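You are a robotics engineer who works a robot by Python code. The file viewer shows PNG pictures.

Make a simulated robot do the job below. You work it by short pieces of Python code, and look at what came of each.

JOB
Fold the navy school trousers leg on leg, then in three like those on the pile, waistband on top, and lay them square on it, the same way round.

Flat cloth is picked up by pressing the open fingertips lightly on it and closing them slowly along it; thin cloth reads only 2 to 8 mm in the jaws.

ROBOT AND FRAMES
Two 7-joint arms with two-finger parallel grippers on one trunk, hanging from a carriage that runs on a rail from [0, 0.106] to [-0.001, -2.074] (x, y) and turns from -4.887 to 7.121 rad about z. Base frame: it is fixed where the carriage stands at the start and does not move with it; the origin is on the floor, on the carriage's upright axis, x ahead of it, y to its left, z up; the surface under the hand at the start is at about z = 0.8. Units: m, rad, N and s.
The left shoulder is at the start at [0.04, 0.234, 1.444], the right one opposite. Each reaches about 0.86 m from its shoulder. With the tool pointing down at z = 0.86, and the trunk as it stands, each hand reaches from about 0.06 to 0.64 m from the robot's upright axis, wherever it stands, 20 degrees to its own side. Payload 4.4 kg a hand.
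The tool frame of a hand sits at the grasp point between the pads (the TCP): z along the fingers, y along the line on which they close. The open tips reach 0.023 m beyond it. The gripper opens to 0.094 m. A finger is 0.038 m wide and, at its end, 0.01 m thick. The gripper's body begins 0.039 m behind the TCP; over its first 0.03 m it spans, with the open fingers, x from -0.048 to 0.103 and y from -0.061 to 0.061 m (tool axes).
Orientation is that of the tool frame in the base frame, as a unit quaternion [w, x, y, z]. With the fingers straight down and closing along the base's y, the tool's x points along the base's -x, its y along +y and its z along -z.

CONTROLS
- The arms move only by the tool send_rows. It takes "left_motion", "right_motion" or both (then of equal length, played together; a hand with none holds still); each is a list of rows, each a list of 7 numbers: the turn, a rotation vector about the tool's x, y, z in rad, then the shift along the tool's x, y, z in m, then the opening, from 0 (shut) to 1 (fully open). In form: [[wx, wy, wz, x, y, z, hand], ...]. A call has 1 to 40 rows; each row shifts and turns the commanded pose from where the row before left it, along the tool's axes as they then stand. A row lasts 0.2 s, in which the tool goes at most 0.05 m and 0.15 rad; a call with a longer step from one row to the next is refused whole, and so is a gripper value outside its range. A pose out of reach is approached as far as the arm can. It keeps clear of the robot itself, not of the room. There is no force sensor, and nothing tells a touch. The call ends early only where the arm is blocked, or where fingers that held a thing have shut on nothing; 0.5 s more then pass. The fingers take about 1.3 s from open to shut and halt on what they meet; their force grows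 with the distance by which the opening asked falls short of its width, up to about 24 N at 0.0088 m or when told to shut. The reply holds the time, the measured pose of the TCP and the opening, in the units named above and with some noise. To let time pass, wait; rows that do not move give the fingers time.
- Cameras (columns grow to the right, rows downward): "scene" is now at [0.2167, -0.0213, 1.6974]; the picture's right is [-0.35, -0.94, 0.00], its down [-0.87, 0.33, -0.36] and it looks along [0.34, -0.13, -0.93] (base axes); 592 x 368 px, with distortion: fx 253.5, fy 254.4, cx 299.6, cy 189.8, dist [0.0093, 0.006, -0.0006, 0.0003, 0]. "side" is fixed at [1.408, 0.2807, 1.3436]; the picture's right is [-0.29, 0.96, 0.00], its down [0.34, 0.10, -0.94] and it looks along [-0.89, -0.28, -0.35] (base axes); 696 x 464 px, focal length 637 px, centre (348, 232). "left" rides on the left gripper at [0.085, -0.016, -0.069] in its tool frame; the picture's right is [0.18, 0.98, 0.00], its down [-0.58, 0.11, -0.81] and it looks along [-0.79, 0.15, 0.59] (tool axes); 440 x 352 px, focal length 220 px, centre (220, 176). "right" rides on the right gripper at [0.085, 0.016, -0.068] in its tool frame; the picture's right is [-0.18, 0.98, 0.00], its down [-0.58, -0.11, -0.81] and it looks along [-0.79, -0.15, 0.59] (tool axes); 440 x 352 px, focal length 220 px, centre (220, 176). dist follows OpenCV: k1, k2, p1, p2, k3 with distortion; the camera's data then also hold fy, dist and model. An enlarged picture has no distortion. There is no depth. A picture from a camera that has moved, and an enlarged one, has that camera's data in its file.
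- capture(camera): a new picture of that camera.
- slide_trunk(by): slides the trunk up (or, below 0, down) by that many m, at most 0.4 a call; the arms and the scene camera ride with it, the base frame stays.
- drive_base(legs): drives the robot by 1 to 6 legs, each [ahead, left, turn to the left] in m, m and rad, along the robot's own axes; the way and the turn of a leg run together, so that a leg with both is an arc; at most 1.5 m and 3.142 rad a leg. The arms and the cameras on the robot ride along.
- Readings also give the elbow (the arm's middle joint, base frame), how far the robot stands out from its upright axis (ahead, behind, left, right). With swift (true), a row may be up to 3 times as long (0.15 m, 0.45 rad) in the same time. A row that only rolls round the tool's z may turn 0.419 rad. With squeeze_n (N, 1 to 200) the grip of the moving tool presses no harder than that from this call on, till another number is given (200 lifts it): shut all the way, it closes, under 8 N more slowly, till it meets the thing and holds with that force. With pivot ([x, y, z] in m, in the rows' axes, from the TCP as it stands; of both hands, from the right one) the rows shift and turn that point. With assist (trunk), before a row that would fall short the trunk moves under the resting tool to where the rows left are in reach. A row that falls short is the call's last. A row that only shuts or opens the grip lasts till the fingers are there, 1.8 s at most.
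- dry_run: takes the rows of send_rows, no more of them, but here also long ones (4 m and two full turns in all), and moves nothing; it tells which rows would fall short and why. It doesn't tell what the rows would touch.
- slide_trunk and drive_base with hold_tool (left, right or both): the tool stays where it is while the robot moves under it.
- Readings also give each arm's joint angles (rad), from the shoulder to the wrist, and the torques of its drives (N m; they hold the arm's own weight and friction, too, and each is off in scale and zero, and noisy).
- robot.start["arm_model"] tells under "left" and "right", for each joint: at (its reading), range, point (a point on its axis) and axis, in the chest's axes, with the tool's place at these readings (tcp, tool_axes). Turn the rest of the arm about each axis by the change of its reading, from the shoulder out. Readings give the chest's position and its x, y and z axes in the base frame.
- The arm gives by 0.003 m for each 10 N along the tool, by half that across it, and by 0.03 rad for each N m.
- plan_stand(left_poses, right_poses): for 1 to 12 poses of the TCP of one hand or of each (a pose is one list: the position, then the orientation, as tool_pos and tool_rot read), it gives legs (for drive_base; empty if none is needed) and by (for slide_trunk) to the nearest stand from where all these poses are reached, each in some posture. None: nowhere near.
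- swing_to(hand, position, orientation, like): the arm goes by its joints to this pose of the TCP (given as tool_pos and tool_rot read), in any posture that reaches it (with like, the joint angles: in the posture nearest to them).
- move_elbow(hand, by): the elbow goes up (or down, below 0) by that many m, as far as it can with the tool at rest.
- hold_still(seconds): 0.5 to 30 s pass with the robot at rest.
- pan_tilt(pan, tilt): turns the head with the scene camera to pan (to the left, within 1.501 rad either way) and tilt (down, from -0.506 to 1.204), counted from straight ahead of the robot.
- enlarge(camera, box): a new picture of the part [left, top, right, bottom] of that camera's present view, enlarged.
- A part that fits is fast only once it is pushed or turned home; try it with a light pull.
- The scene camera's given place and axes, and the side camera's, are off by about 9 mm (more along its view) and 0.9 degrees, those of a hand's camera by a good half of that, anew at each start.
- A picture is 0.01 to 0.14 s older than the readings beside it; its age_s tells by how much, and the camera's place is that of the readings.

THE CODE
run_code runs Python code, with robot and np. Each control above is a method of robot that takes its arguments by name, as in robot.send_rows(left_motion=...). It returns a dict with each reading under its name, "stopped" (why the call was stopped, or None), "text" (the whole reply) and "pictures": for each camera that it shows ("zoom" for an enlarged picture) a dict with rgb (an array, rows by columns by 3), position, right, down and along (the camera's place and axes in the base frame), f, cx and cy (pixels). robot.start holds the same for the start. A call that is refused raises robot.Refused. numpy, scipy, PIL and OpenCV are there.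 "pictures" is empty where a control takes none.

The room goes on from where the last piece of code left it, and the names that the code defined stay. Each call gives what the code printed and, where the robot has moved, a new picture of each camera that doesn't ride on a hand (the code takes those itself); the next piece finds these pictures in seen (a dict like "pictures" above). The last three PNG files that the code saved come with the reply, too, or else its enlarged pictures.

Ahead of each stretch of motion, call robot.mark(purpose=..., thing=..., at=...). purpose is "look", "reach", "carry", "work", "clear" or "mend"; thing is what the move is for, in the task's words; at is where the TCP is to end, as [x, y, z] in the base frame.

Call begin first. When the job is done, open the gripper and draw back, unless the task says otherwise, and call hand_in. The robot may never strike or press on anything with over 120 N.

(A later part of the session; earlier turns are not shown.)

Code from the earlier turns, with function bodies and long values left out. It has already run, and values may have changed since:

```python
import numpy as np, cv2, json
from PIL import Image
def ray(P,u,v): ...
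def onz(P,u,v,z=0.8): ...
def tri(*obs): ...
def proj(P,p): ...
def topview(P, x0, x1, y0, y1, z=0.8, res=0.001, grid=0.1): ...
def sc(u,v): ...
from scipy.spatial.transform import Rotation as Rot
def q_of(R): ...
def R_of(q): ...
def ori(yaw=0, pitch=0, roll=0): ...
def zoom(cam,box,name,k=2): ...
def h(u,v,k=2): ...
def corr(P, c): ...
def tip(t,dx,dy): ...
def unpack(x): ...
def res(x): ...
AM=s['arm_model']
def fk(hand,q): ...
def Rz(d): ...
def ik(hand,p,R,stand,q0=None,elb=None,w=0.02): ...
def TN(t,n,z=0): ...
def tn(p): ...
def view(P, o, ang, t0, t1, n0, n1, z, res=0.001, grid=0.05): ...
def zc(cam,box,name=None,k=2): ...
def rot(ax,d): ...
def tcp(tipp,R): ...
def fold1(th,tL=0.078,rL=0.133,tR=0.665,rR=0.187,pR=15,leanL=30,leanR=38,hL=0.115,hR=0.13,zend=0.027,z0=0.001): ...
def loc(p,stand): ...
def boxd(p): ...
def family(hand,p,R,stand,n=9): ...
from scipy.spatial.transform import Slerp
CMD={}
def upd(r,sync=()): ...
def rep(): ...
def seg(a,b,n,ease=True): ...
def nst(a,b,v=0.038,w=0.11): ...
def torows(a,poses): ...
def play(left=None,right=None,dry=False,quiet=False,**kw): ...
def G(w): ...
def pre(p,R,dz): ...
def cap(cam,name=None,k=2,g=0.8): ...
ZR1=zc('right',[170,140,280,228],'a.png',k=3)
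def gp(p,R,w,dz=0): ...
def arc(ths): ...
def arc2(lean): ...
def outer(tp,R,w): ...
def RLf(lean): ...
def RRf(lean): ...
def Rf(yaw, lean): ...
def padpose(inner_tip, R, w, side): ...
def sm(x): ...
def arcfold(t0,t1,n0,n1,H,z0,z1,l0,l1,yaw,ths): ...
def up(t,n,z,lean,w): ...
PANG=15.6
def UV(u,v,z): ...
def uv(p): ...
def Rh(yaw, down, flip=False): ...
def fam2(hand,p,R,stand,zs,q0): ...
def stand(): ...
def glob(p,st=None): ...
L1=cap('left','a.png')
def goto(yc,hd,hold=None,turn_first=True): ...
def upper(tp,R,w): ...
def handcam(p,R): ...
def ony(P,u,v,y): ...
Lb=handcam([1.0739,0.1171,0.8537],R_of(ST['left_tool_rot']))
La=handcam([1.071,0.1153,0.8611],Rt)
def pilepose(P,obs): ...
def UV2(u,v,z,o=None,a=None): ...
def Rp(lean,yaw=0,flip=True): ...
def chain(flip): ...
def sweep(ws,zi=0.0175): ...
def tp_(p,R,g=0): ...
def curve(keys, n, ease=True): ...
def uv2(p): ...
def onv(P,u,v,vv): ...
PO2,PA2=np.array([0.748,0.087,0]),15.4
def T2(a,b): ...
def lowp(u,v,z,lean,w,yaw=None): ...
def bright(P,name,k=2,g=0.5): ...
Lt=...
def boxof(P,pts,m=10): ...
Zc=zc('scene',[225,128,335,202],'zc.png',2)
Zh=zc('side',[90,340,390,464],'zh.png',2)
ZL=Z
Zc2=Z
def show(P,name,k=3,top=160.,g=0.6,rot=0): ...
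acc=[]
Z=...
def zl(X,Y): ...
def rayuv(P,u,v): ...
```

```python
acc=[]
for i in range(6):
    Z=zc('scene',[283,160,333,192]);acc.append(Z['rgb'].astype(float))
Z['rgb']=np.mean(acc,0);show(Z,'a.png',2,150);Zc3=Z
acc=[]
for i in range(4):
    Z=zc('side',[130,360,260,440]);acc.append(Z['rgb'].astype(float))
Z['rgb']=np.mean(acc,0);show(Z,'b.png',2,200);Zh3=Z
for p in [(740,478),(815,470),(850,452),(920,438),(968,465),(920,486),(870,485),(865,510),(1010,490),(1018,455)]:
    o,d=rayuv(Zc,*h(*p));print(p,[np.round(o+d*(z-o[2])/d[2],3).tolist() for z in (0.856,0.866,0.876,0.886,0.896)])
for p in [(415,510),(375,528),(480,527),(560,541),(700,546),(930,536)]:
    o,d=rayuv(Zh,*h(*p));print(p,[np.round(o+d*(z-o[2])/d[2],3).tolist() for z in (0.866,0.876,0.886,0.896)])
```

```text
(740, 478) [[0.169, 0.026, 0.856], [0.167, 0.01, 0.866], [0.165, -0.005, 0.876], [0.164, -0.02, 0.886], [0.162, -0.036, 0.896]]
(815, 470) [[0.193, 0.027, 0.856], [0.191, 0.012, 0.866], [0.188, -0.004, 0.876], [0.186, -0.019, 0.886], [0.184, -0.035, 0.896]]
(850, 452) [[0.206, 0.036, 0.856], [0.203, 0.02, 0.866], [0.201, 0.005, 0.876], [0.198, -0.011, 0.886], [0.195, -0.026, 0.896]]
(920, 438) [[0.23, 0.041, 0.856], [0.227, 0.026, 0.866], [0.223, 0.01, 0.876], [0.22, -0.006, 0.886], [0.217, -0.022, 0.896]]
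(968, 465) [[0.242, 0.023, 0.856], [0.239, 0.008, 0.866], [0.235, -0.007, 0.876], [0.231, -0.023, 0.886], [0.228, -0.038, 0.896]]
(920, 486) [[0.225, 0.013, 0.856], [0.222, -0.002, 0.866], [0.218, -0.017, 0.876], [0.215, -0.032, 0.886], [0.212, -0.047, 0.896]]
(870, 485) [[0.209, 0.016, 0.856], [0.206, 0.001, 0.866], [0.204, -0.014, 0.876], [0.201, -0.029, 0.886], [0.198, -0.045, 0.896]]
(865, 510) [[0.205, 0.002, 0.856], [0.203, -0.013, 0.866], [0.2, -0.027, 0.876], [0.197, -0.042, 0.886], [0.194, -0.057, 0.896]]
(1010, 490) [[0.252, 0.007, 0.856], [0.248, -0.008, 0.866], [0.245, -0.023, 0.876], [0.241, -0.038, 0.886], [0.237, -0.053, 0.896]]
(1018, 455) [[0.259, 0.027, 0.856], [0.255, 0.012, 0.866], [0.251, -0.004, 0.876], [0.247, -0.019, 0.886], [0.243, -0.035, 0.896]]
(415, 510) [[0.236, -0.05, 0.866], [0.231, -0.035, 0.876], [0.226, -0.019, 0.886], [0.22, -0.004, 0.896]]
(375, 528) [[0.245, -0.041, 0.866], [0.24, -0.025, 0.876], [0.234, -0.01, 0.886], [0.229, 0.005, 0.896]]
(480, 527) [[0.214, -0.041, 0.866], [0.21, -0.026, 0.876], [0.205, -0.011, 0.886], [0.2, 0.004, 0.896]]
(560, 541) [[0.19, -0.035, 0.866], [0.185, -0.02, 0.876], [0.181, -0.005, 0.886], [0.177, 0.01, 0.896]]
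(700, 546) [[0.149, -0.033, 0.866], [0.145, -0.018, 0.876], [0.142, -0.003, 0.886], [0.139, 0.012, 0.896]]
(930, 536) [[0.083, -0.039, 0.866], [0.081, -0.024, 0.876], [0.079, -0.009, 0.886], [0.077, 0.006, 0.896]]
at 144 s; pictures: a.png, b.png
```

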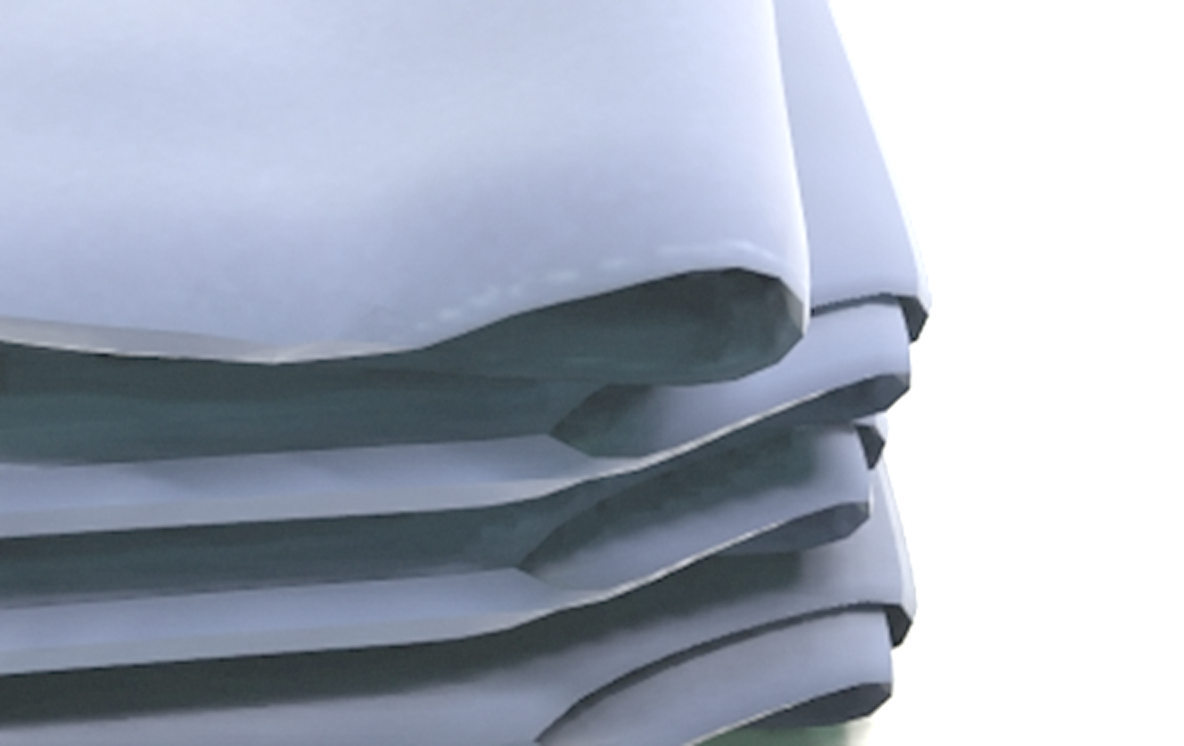

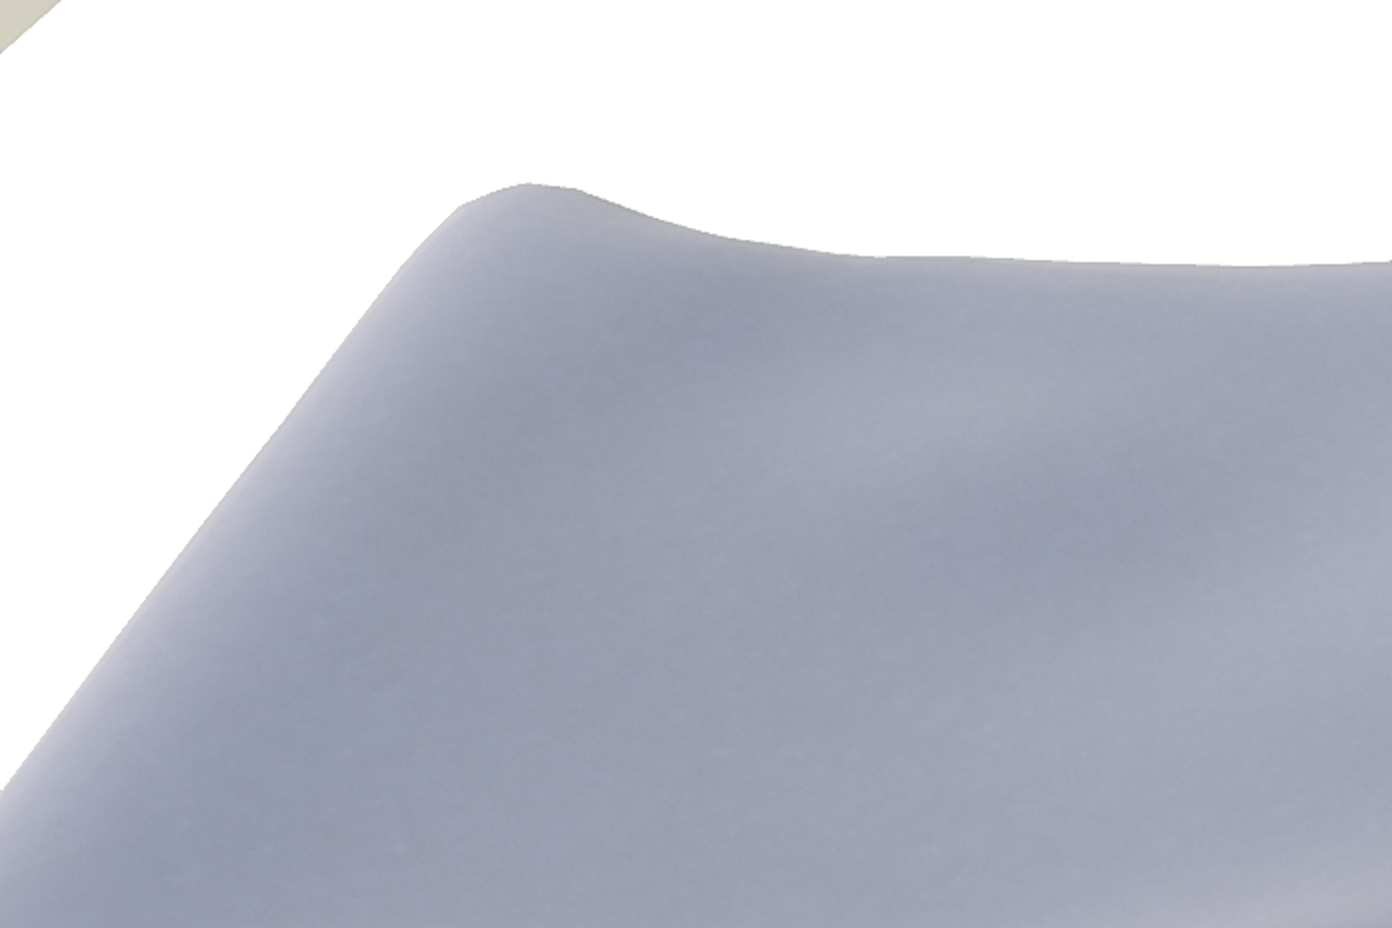

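```python
Rq=Rh(PA2,15,True)
pre=[UV2(0.213,-0.062,0.876),Rq,G(0.05)]
mid=[UV2(0.10,-0.060,0.862),Rh(PA2,21,True),G(0.02)]
def spline(keys,n):
    # smooth path through key poses, eased at both ends
    from scipy.interpolate import CubicSpline
    Pk=np.array([k[0] for k in keys]);s=np.r_[0,np.cumsum(np.linalg.norm(np.diff(Pk,axis=0),axis=1)+1e-4)];s/=s[-1]
    cs=CubicSpline(s,Pk,bc_type='natural');sl=Slerp(s,Rot.from_matrix([k[1] for k in keys]))
    out=[]
    for i in range(1,n+1):
        f=i/n;f=min(1,0.5*f+0.5*(f*f*(3-2*f)))
        out.append([cs(f),sl(f).as_matrix(),float(np.interp(f,s,[k[2] for k in keys]))])
    return out
path=spline([CMD['left'],mid,pre],8)
r=play(left=path,dry=True)
if 'every row' in r['text']:
    robot.mark(purpose='reach',thing='fold corner of the navy school trousers, to square them on the pile',at=pre[0].tolist())
    play(left=path)
    PL2=cap('left');show(PL2,'l.png',3,200,0.6,1)
```

```text
DRY: every row is in reach
left [ 0.7453 -0.1371  0.8767] err [ 0.0005 -0.0023  0.0007] 0.4 gap 0.0503 elb [0.586, 0.133, 1.014] q [1.211, 1.749, -1.513, 2.091, 0.264, -1.813, 0.382] tq [7.06, 5.75, 7.44, 0.85, -0.77, -0.23, 0.01]
right [ 0.0782 -0.6525  0.9016] err [ 0.0002 -0.0013  0.0005] 0.1 gap 0.0925 elb [-0.209, -0.51, 0.999] q [1.55, 0.353, -1.34, 1.288, 1.485, -1.78, 0.922] tq [24.47, -0.97, 9.39, 2.23, 0.03, -0.15, -0.02]
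t 145.8 base [0.0004, -0.0275, -1.29] chest [0.0002, -0.0301, 0.9997] out [0.67, 0.09, 0.72, 0.41] stopped None
at 146 s; pictures: scene, side, l.png
```

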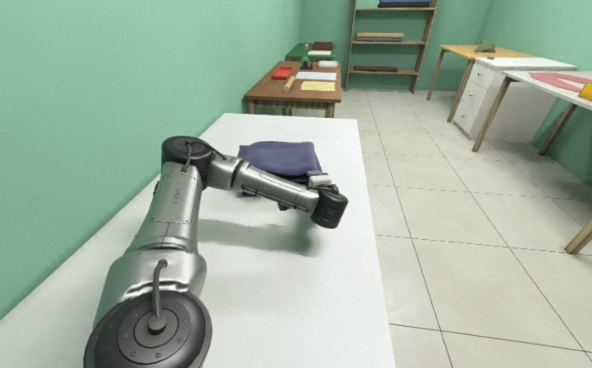

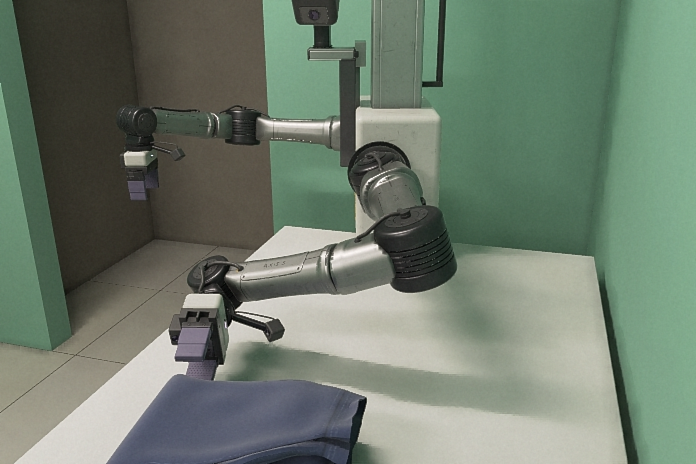

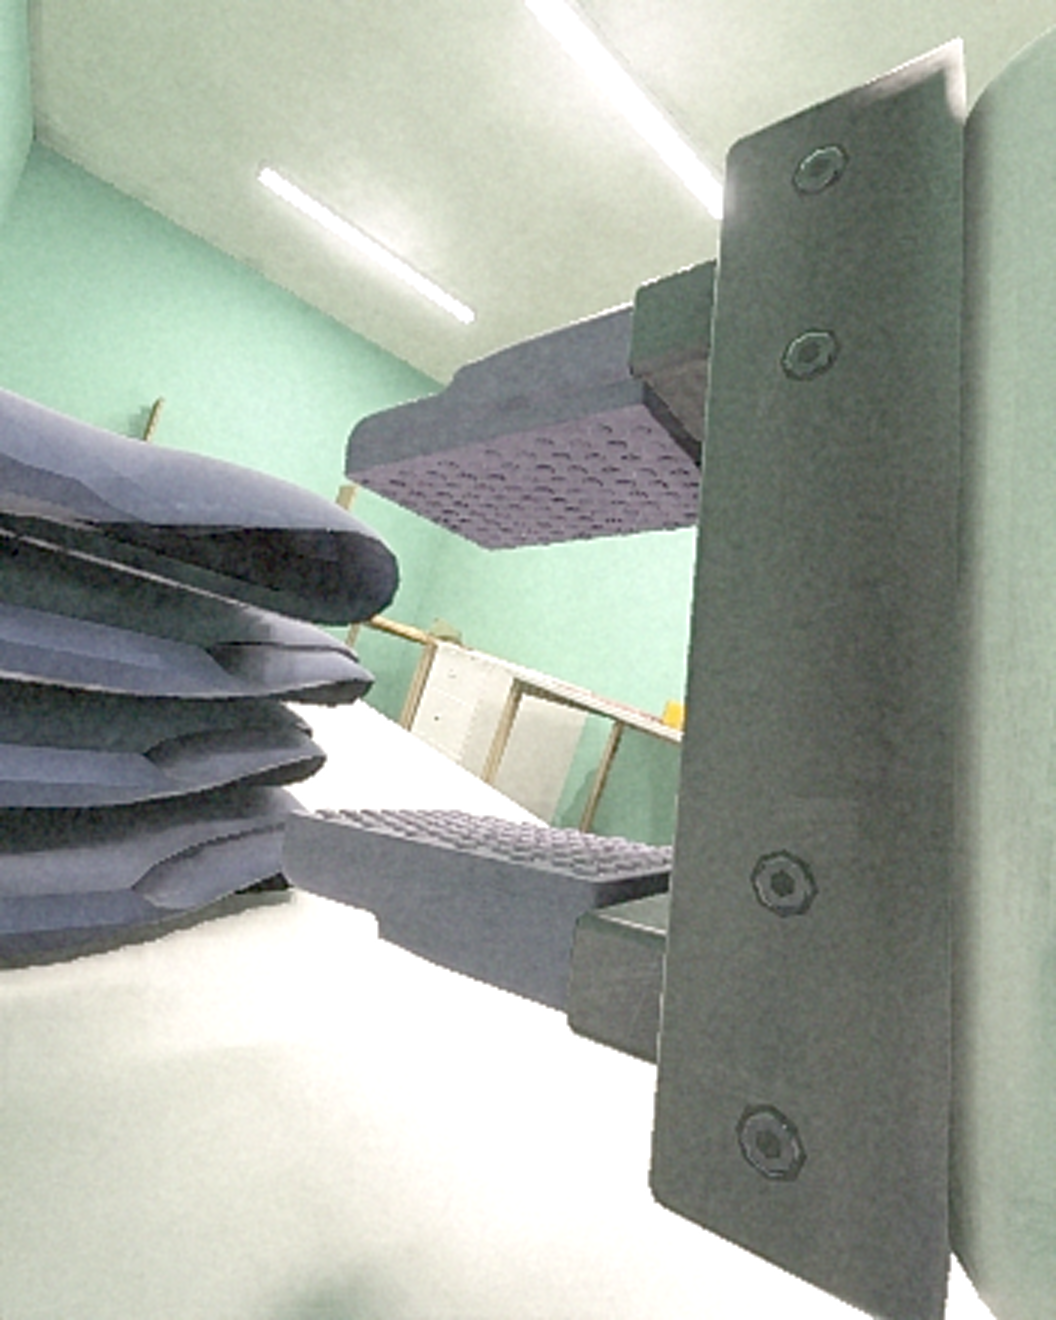

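```python
def T3(a,b):
    p,e=tri((PL2,*zl(*a)),(Zc3,*h(*b)));return np.round(uv2(p),4),np.round(e,4)
print('right',T3((398,575),(806,318)))
print('top',T3((335,529),(735,268)))
print('crotch',T3((150,522),(425,350)))
print('bottom',T3((350,622),(725,381)))
print('bottom2',T3((265,606),(570,381)))
print('pile crotch',T3((210,650),(550,436)))
print('pile right',T3((373,684),(908,385)))
print('pile botcrotch',T3((133,888),(537,741)))
for p in [(0,527),(100,552),(200,582),(265,606),(350,622)]:
    o,d=rayuv(PL2,*zl(*p));print(p,[np.round(o+d*(vv-o[1])/d[1],3).tolist() for vv in (-0.015,0.0,0.015)])
print('fingertips',[proj(PL2,CMD['left'][0]+Rq@np.array([0.019,s*0.025,0.023])) for s in(1,-1)],zl(346,475),zl(285,812))
```

```text
right (array([ 0.2313, -0.014 ,  0.8844]), array([0.0024, 0.0024]))
top (array([ 0.2215, -0.005 ,  0.8884]), array([0.0046, 0.0046]))
crotch (array([ 0.1828, -0.0086,  0.8789]), array([0.0013, 0.0013]))
bottom (array([ 0.2228, -0.0121,  0.8727]), array([0.0006, 0.0006]))
bottom2 (array([ 0.2038, -0.0096,  0.8717]), array([0.0008, 0.0008]))
pile crotch (array([ 0.2015, -0.0024,  0.8595]), array([0.0006, 0.0006]))
pile right (array([0.2521, 0.0082, 0.8571]), array([0.0014, 0.0014]))
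pile botcrotch (array([ 0.1999, -0.0066,  0.8129]), array([0.001, 0.001]))
(0, 527) [[0.162, -0.015, 0.872], [0.165, 0.0, 0.871], [0.169, 0.015, 0.87]]
(100, 552) [[0.174, -0.015, 0.873], [0.179, 0.0, 0.872], [0.184, 0.015, 0.871]]
(200, 582) [[0.189, -0.015, 0.873], [0.196, 0.0, 0.872], [0.203, 0.015, 0.871]]
(265, 606) [[0.201, -0.015, 0.872], [0.21, 0.0, 0.871], [0.219, 0.015, 0.87]]
(350, 622) [[0.22, -0.015, 0.873], [0.231, 0.0, 0.872], [0.243, 0.015, 0.872]]
fingertips [array([279.3772, 109.1851]), array([169.4254,  90.4702])] (281.0, 115.0) (168.66666666666669, 94.66666666666667)
at 146 s; pictures: none, as the robot has not moved
```

```python
g1=[UV2(0.211,-0.0235,0.8855),Rq,G(0.042)]
path=seg(CMD['left'],g1,4)+[g1]
r=play(left=path+[[g1[0],Rq,0.0]],dry=True)
if 'every row' in r['text']:
    robot.mark(purpose='reach',thing='fold corner of the navy school trousers',at=g1[0].tolist())
    play(left=path,quiet=True)
    PL3=cap('left');show(PL3,'a.png',3,200,0.6,1)
    play(left=[[g1[0],Rq,0.0]])
    PL4=cap('left');show(PL4,'b.png',3,200,0.6,1)
```

```text
DRY: every row is in reach
left [ 0.7823 -0.1244  0.886 ] err [ 0.0009 -0.0017  0.0005] 0.3 gap 0.0036 elb [0.582, 0.144, 1.019] q [1.208, 1.784, -1.491, 2.0, 0.264, -1.689, 0.33] tq [6.06, 5.15, 8.03, 0.3, -0.75, -0.22, -0.01]
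right [ 0.0783 -0.6527  0.9016] err [ 0.0003 -0.0015  0.0005] 0.1 gap 0.0925 elb [-0.209, -0.51, 0.999] q [1.55, 0.353, -1.34, 1.288, 1.485, -1.78, 0.922] tq [25.21, -0.79, 9.2, 2.16, 0.02, -0.07, -0.03]
t 148.4 base [0.0004, -0.0275, -1.29] chest [0.0003, -0.0302, 0.9997] out [0.67, 0.09, 0.75, 0.41] stopped None
at 148 s; pictures: scene, side, a.png, b.png
```

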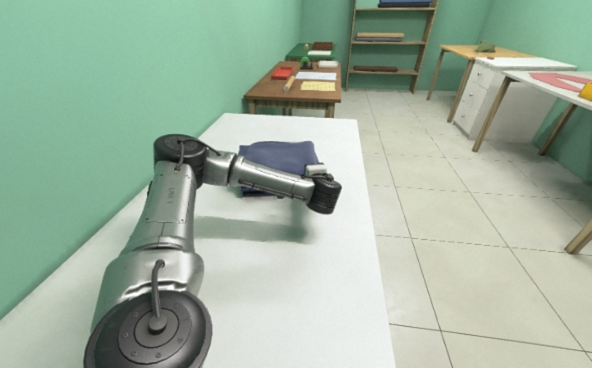

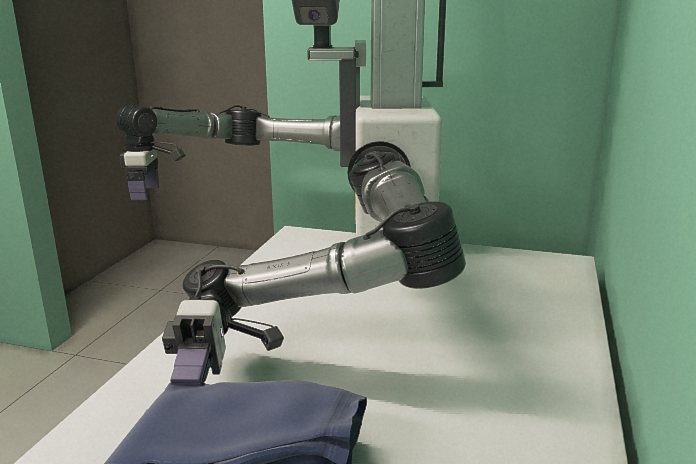

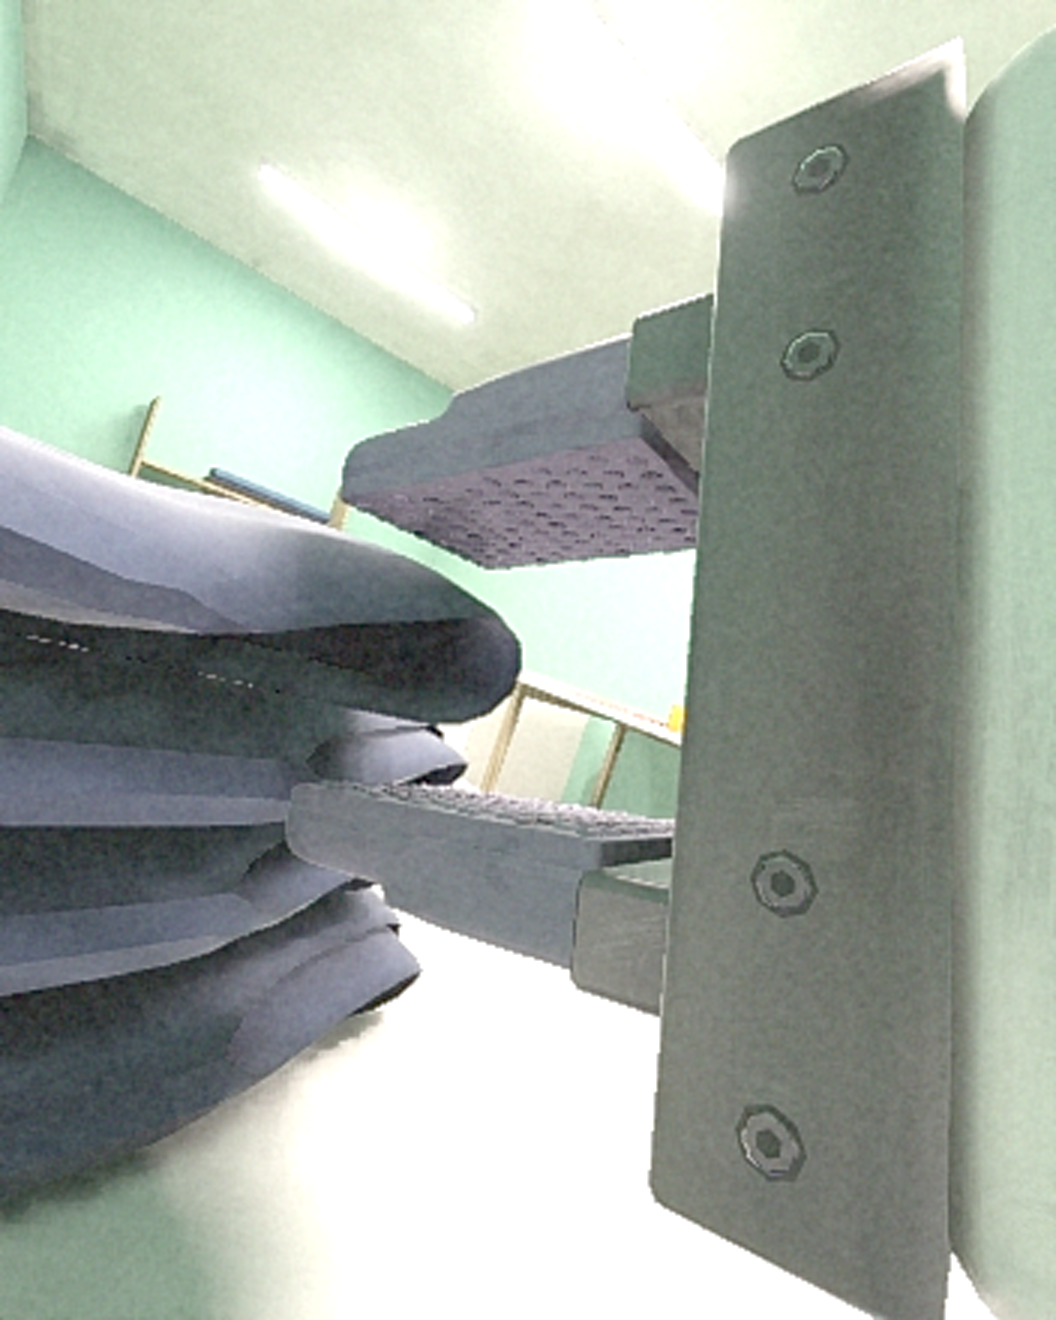

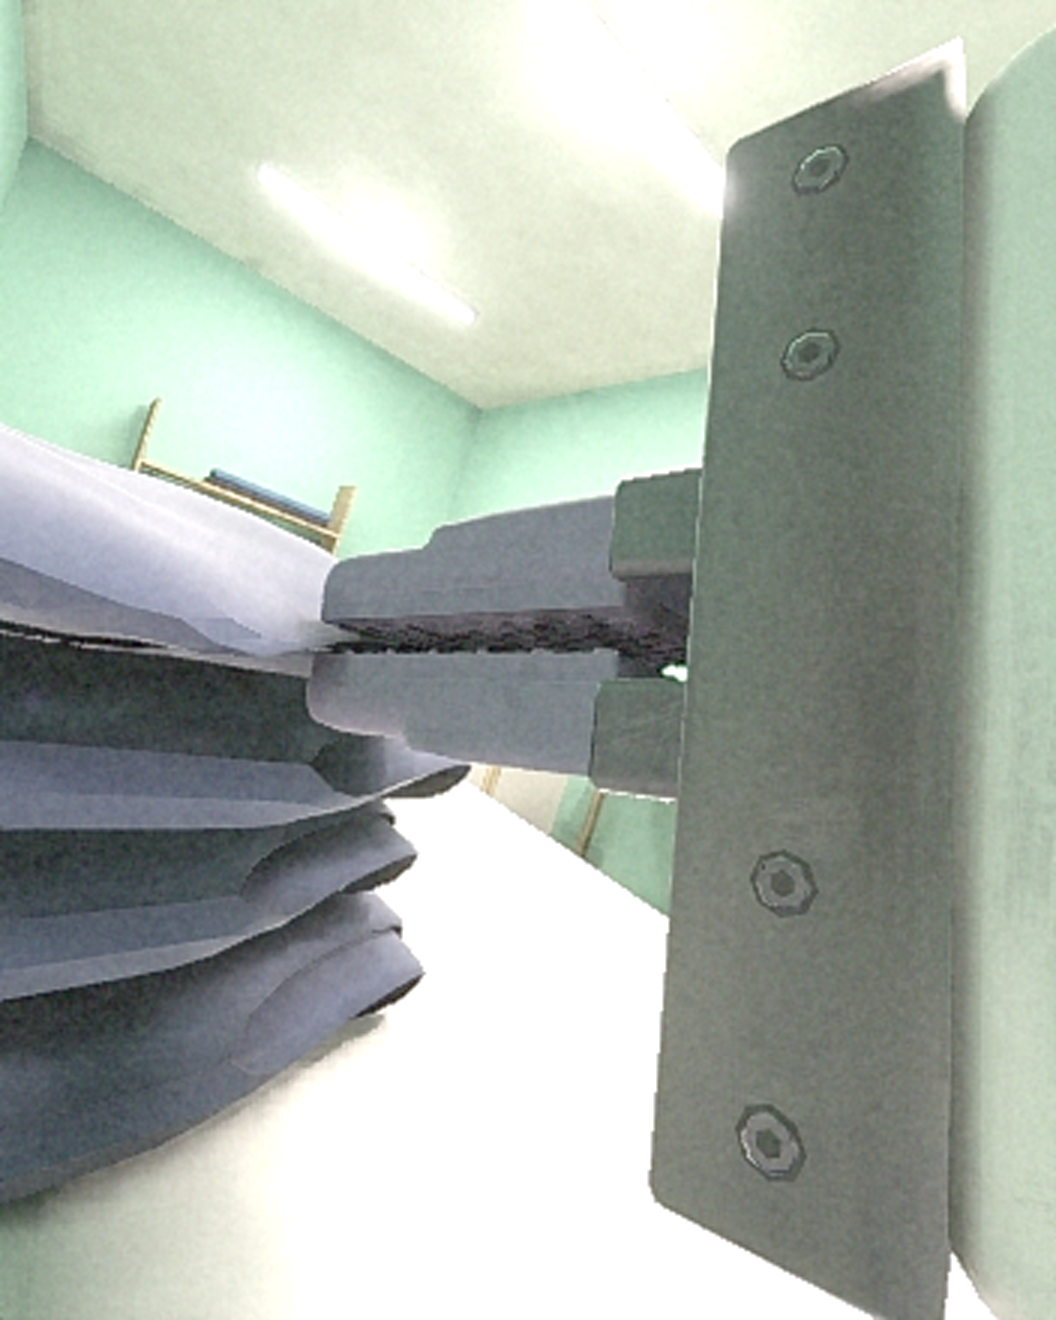

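```python
tip0=CMD['left'][0]+0.023*Rq[:,2];print(uv2(tip0))
t0=uv2(tip0)
R2=Rh(PA2+7,15,True)
k1=tp_(UV2(t0[0]+0.010,t0[1]+0.003,t0[2]+0.005),Rh(PA2+2,15,True))
k2=tp_(UV2(t0[0]+0.027,t0[1]+0.021,t0[2]+0.004),R2)
path=spline([CMD['left'],k1,k2],8)
r=play(left=path,dry=True)
if 'every row' in r['text']:
    robot.mark(purpose='work',thing='navy school trousers: draw them square on the pile',at=k2[0].tolist())
    play(left=path)
    Zc4=zc('scene',[225,128,335,202]);bright(Zc4,'zc.png',2,0.6)
    Zh4=zc('side',[90,340,390,464]);bright(Zh4,'zh.png',2,0.7)
    PL5=cap('left');show(PL5,'b.png',3,200,0.6,1)
```

```text
[ 0.211  -0.0013  0.8795]
DRY: every row is in reach
left [ 0.8105 -0.1476  0.8905] err [ 0.0008 -0.0019  0.001 ] 0.2 gap 0.0034 elb [0.597, 0.104, 1.005] q [1.22, 1.663, -1.443, 1.822, 0.295, -1.766, 0.291] tq [10.35, 5.25, 8.36, 0.62, -0.82, -0.03, -0.1]
right [ 0.0782 -0.6528  0.9017] err [ 0.0002 -0.0016  0.0006] 0.1 gap 0.0925 elb [-0.209, -0.51, 0.999] q [1.55, 0.353, -1.34, 1.288, 1.485, -1.78, 0.922] tq [24.63, -0.98, 9.14, 2.6, 0.11, -0.15, 0.02]
t 150.3 base [0.0004, -0.0275, -1.29] chest [0.0002, -0.0303, 0.9997] out [0.67, 0.09, 0.77, 0.41] stopped None
at 150 s; pictures: scene, side, zc.png, zh.png, b.png
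```

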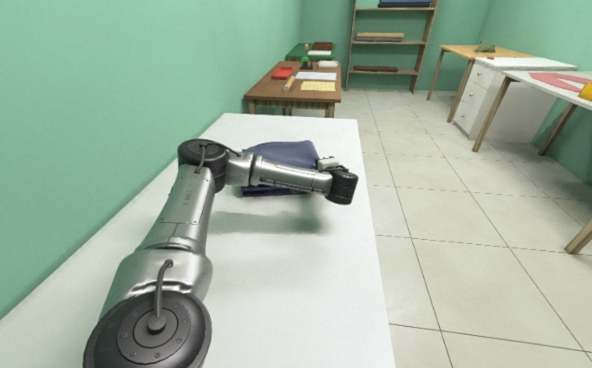

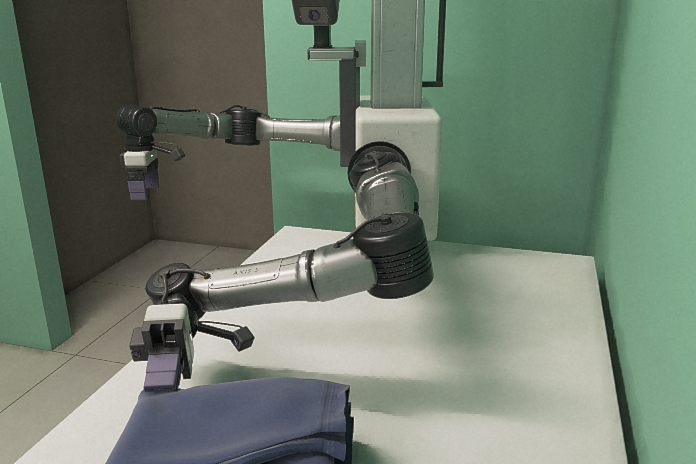

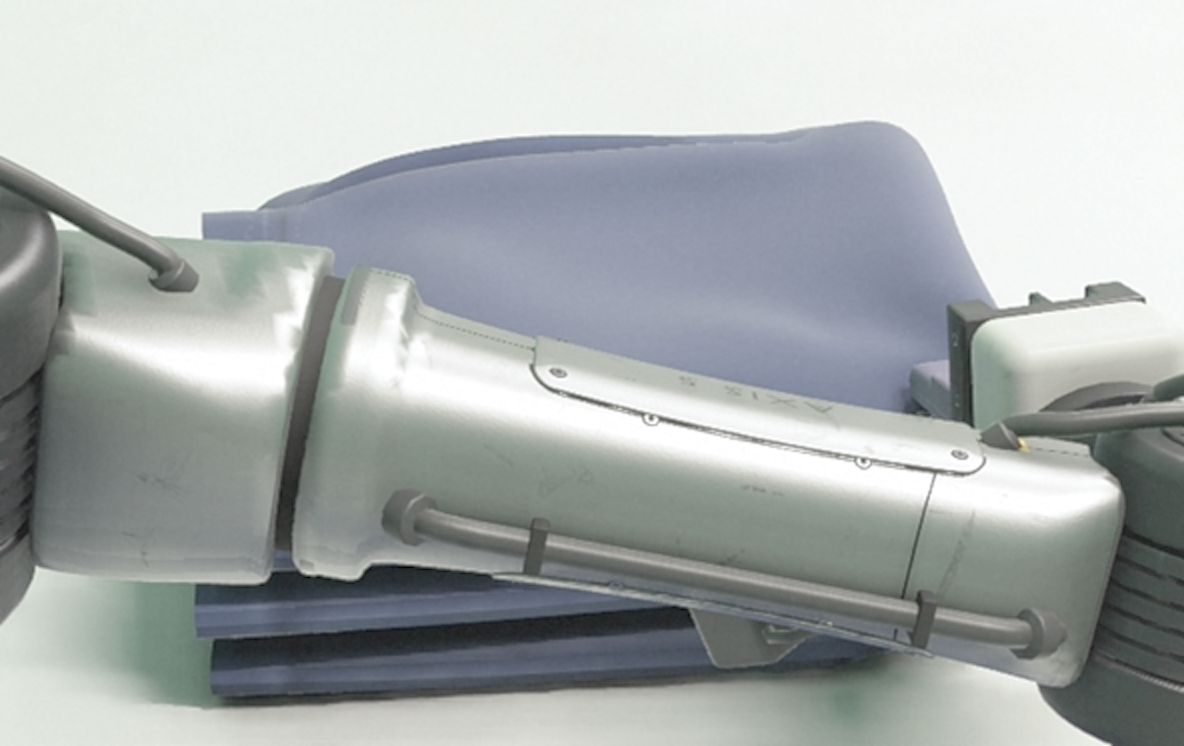

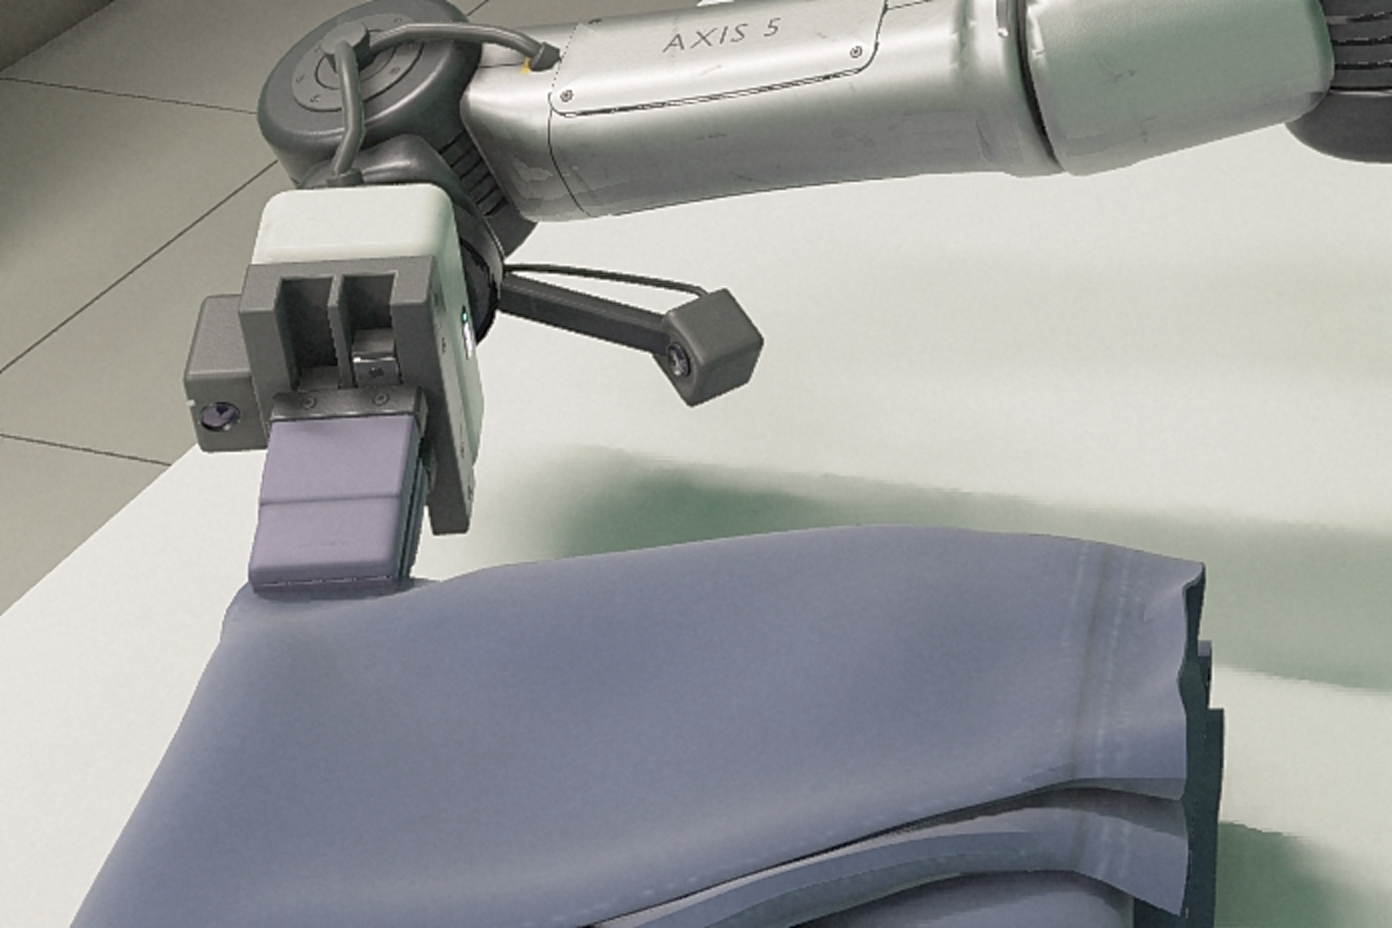

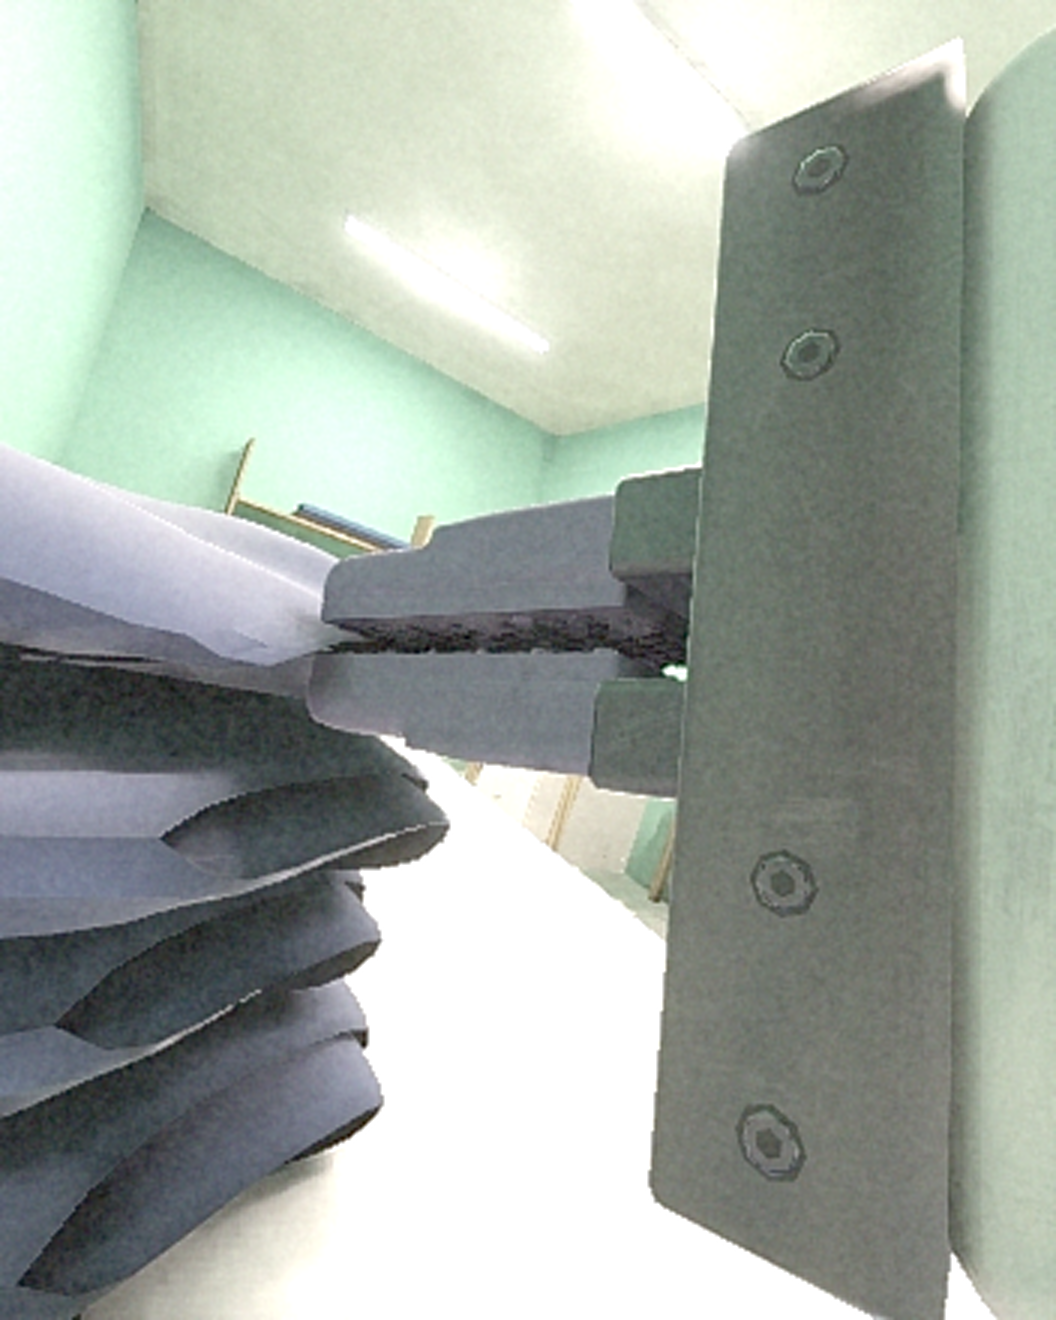

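```python
def T4(a,b,A=None,B=None):
    p,e=tri((A or Zh4,*h(*a)),(B or Zc4,*h(*b)));return np.round(uv2(p),4),np.round(e,4)
print('waist far',T4((1185,779),(202,213)))
for nm,P,p in [('waist near now',Zh4,(1203,563)),('waist near before',Zh,(1282,620)),('low far now',Zh4,(1182,912)),('edge',Zh4,(900,525)),('edge',Zh4,(600,555)),('fold',Zh4,(72,927)),('fold before',Zh,(75,927)),('fold',Zh4,(222,640))]:
    o,d=rayuv(P,*h(*p));print(nm,[np.round(o+d*(z-o[2])/d[2],3).tolist() for z in (0.876,0.886,0.896)])
for nm,P,p in [('fold far now',Zc4,(895,126)),('fold far before',Zc,(910,142)),('fold',Zc4,(993,303))]:
    o,d=rayuv(P,*h(*p));print(nm,[np.round(o+d*(z-o[2])/d[2],3).tolist() for z in (0.881,0.891,0.901)])
```

```text
waist far (array([0.0054, 0.124 , 0.9091]), array([0.0002, 0.0002]))
waist near now [[0.004, -0.012, 0.876], [0.004, 0.003, 0.886], [0.003, 0.018, 0.896]]
waist near before [[-0.018, 0.015, 0.876], [-0.018, 0.029, 0.886], [-0.018, 0.043, 0.896]]
low far now [[0.006, 0.13, 0.876], [0.006, 0.142, 0.886], [0.005, 0.153, 0.896]]
edge [[0.09, -0.029, 0.876], [0.088, -0.014, 0.886], [0.086, 0.001, 0.896]]
edge [[0.173, -0.013, 0.876], [0.169, 0.002, 0.886], [0.165, 0.017, 0.896]]
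fold [[0.264, 0.139, 0.876], [0.258, 0.151, 0.886], [0.252, 0.162, 0.896]]
fold before [[0.263, 0.139, 0.876], [0.257, 0.151, 0.886], [0.251, 0.162, 0.896]]
fold [[0.266, 0.028, 0.876], [0.26, 0.042, 0.886], [0.254, 0.056, 0.896]]
fold far now [[0.253, 0.217, 0.881], [0.248, 0.196, 0.891], [0.244, 0.175, 0.901]]
fold far before [[0.256, 0.206, 0.881], [0.252, 0.185, 0.891], [0.248, 0.164, 0.901]]
fold [[0.261, 0.079, 0.881], [0.256, 0.062, 0.891], [0.252, 0.044, 0.901]]
at 150 s; pictures: none, as the robot has not moved
```

```python
def Rtop(yaw,down,roll=90): return Rh(yaw,down,True)@Rot.from_euler('z',roll,degrees=True).as_matrix()
print(np.round(Rtop(PA2,18),2),AM['left']['range'])
tipn=uv2(CMD['left'][0]+0.023*R2[:,2]);print(tipn)
o1=[CMD['left'][0]+np.array([0,0,0.005]),R2,G(0.022)]
o2=tp_(UV2(tipn[0]+0.002,-0.030,tipn[2]+0.006),Rh(PA2+5,15,True),G(0.03))
o3=tp_(UV2(0.185,-0.048,0.885),Rtop(PA2+2,16,45),G(0.07))
o4=tp_(UV2(0.130,-0.042,0.852),Rtop(PA2,18,85),1.0)
o5=tp_(UV2(0.117,-0.026,0.838),Rtop(PA2,18,90),1.0)
pth=seg(CMD['left'],o1,2,False)+[o1]+seg(o1,o2,3)+spline([o2,o3,o4,o5],16)
rows=np.array(torows(CMD['left'],pth));print(np.linalg.norm(rows[:,:3],axis=1).max(),np.linalg.norm(rows[:,3:6],axis=1).max())
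fin=tp_(UV(0.117,-0.011,0.838),Rtop(PANG,18),1.0);print(fin[0])
r=play(left=pth+seg(o5,fin,18),dry=True)
st=stand()
for k in (o3,o5,fin):
    q,e,a,pts=ik('left',k[0],k[1],st,q0=[1.21,1.9,-1.5,1.6,0.3,-1.2,1.8],elb=1.02);print(np.round(q,2),round(e,4),round(a,1),np.round(pts[[0,3,5]],3),np.linalg.norm(pts[5]-pts[1]))
```

```text
[[ 0.3   0.27  0.92]
 [ 0.08 -0.96  0.25]
 [ 0.95  0.   -0.31]] [[-1.15192, 2.96706], [-0.40143, 2.56563], [-2.56563, 2.56563], [0.03491, 2.51327], [-2.86234, 2.86234], [-2.00713, 2.00713], [-3.00197, 3.00197]]
[0.238  0.0197 0.8835]
0.14817919833104315 0.02029807440265339
[1.0808 0.0175 0.8451]
DRY: every row is in reach
[ 1.1   1.83 -1.4   2.17  0.33 -1.84 -0.38] 0.0 0.0 [[ 0.166 -0.023  1.   ]
 [ 0.576  0.154  1.034]
 [ 0.581 -0.157  0.936]] 0.3832107007016527
[ 2.97  2.57 -1.91  2.18  0.12 -1.57  3.  ] 0.069 36.0 [[ 0.166 -0.023  1.   ]
 [ 0.444  0.101  0.704]
 [ 0.616  0.002  0.964]] 0.38153537436065643
[ 1.    1.29 -2.12  0.03  2.86 -0.1   3.  ] 0.012 14.3 [[ 0.166 -0.023  1.   ]
 [ 0.603  0.001  0.917]
 [ 0.927  0.027  0.886]] 0.7008607453555061
at 150 s; pictures: scene, side
```

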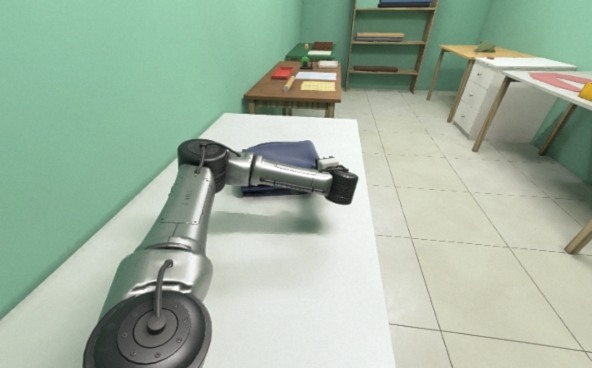

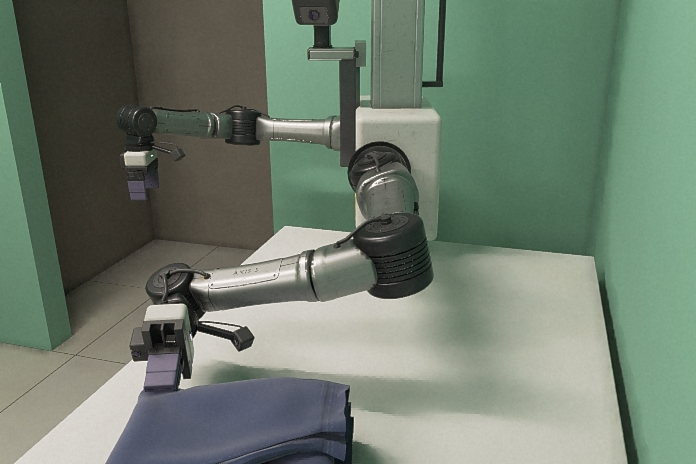

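```python
for k in (o5,fin):
    q,e,a,pts=ik('left',k[0],k[1],st,q0=[1.21,1.9,-1.5,1.6,0.3,-1.2,-1.2],elb=1.02 if k is o5 else 0.96);print(np.round(q,2),round(e,4),round(a,1),np.round(pts[[0,3,5]],3),np.linalg.norm(pts[5]-pts[1]))
robot.mark(purpose='clear',thing='navy school trousers',at=o2[0].tolist())
play(left=pth[:6],quiet=True)
robot.mark(purpose='reach',thing='pile of trousers, to push it back to its place',at=o5[0].tolist())
play(left=pth[6:])
Zc5=zc('scene',[225,128,335,202]);bright(Zc5,'zc.png',2,0.6)
Zh5=zc('side',[90,340,390,464]);bright(Zh5,'zh.png',2,0.7)
PL6=cap('left');show(PL6,'b.png',3,200,0.6,0)
```

```text
[ 1.32  2.   -1.76  2.21  0.2  -1.65 -1.13] 0.0 0.0 [[ 0.166 -0.023  1.   ]
 [ 0.54   0.217  1.026]
 [ 0.584 -0.079  0.895]] 0.3714597420469923
[ 1.07  1.31 -1.4   0.19  0.66 -0.41 -1.85] 0.0015 0.1 [[ 0.166 -0.023  1.   ]
 [ 0.608 -0.012  0.944]
 [ 0.931 -0.024  0.895]] 0.7026748107530665
left [ 0.7324 -0.0419  0.846 ] err [-0.0005 -0.0034  0.0009] 0.6 gap 0.0922 elb [0.55, 0.192, 1.072] q [0.965, 1.984, -1.534, 2.215, 0.264, -1.607, -0.958] tq [-0.43, 8.47, 5.71, -1.44, -0.39, -0.64, -0.02]
right [ 0.0777 -0.6534  0.9018] err [-0.0003 -0.0022  0.0007] 0.1 gap 0.0925 elb [-0.209, -0.51, 1.001] q [1.55, 0.354, -1.349, 1.29, 1.489, -1.773, 0.922] tq [25.11, -1.07, 8.96, 1.93, 0.2, -0.04, 0.02]
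t 155.9 base [0.0004, -0.0275, -1.29] chest [-0.0001, -0.0309, 1.0014] out [0.67, 0.14, 0.73, 0.41] stopped None
at 156 s; pictures: scene, side, zc.png, zh.png, b.png
```

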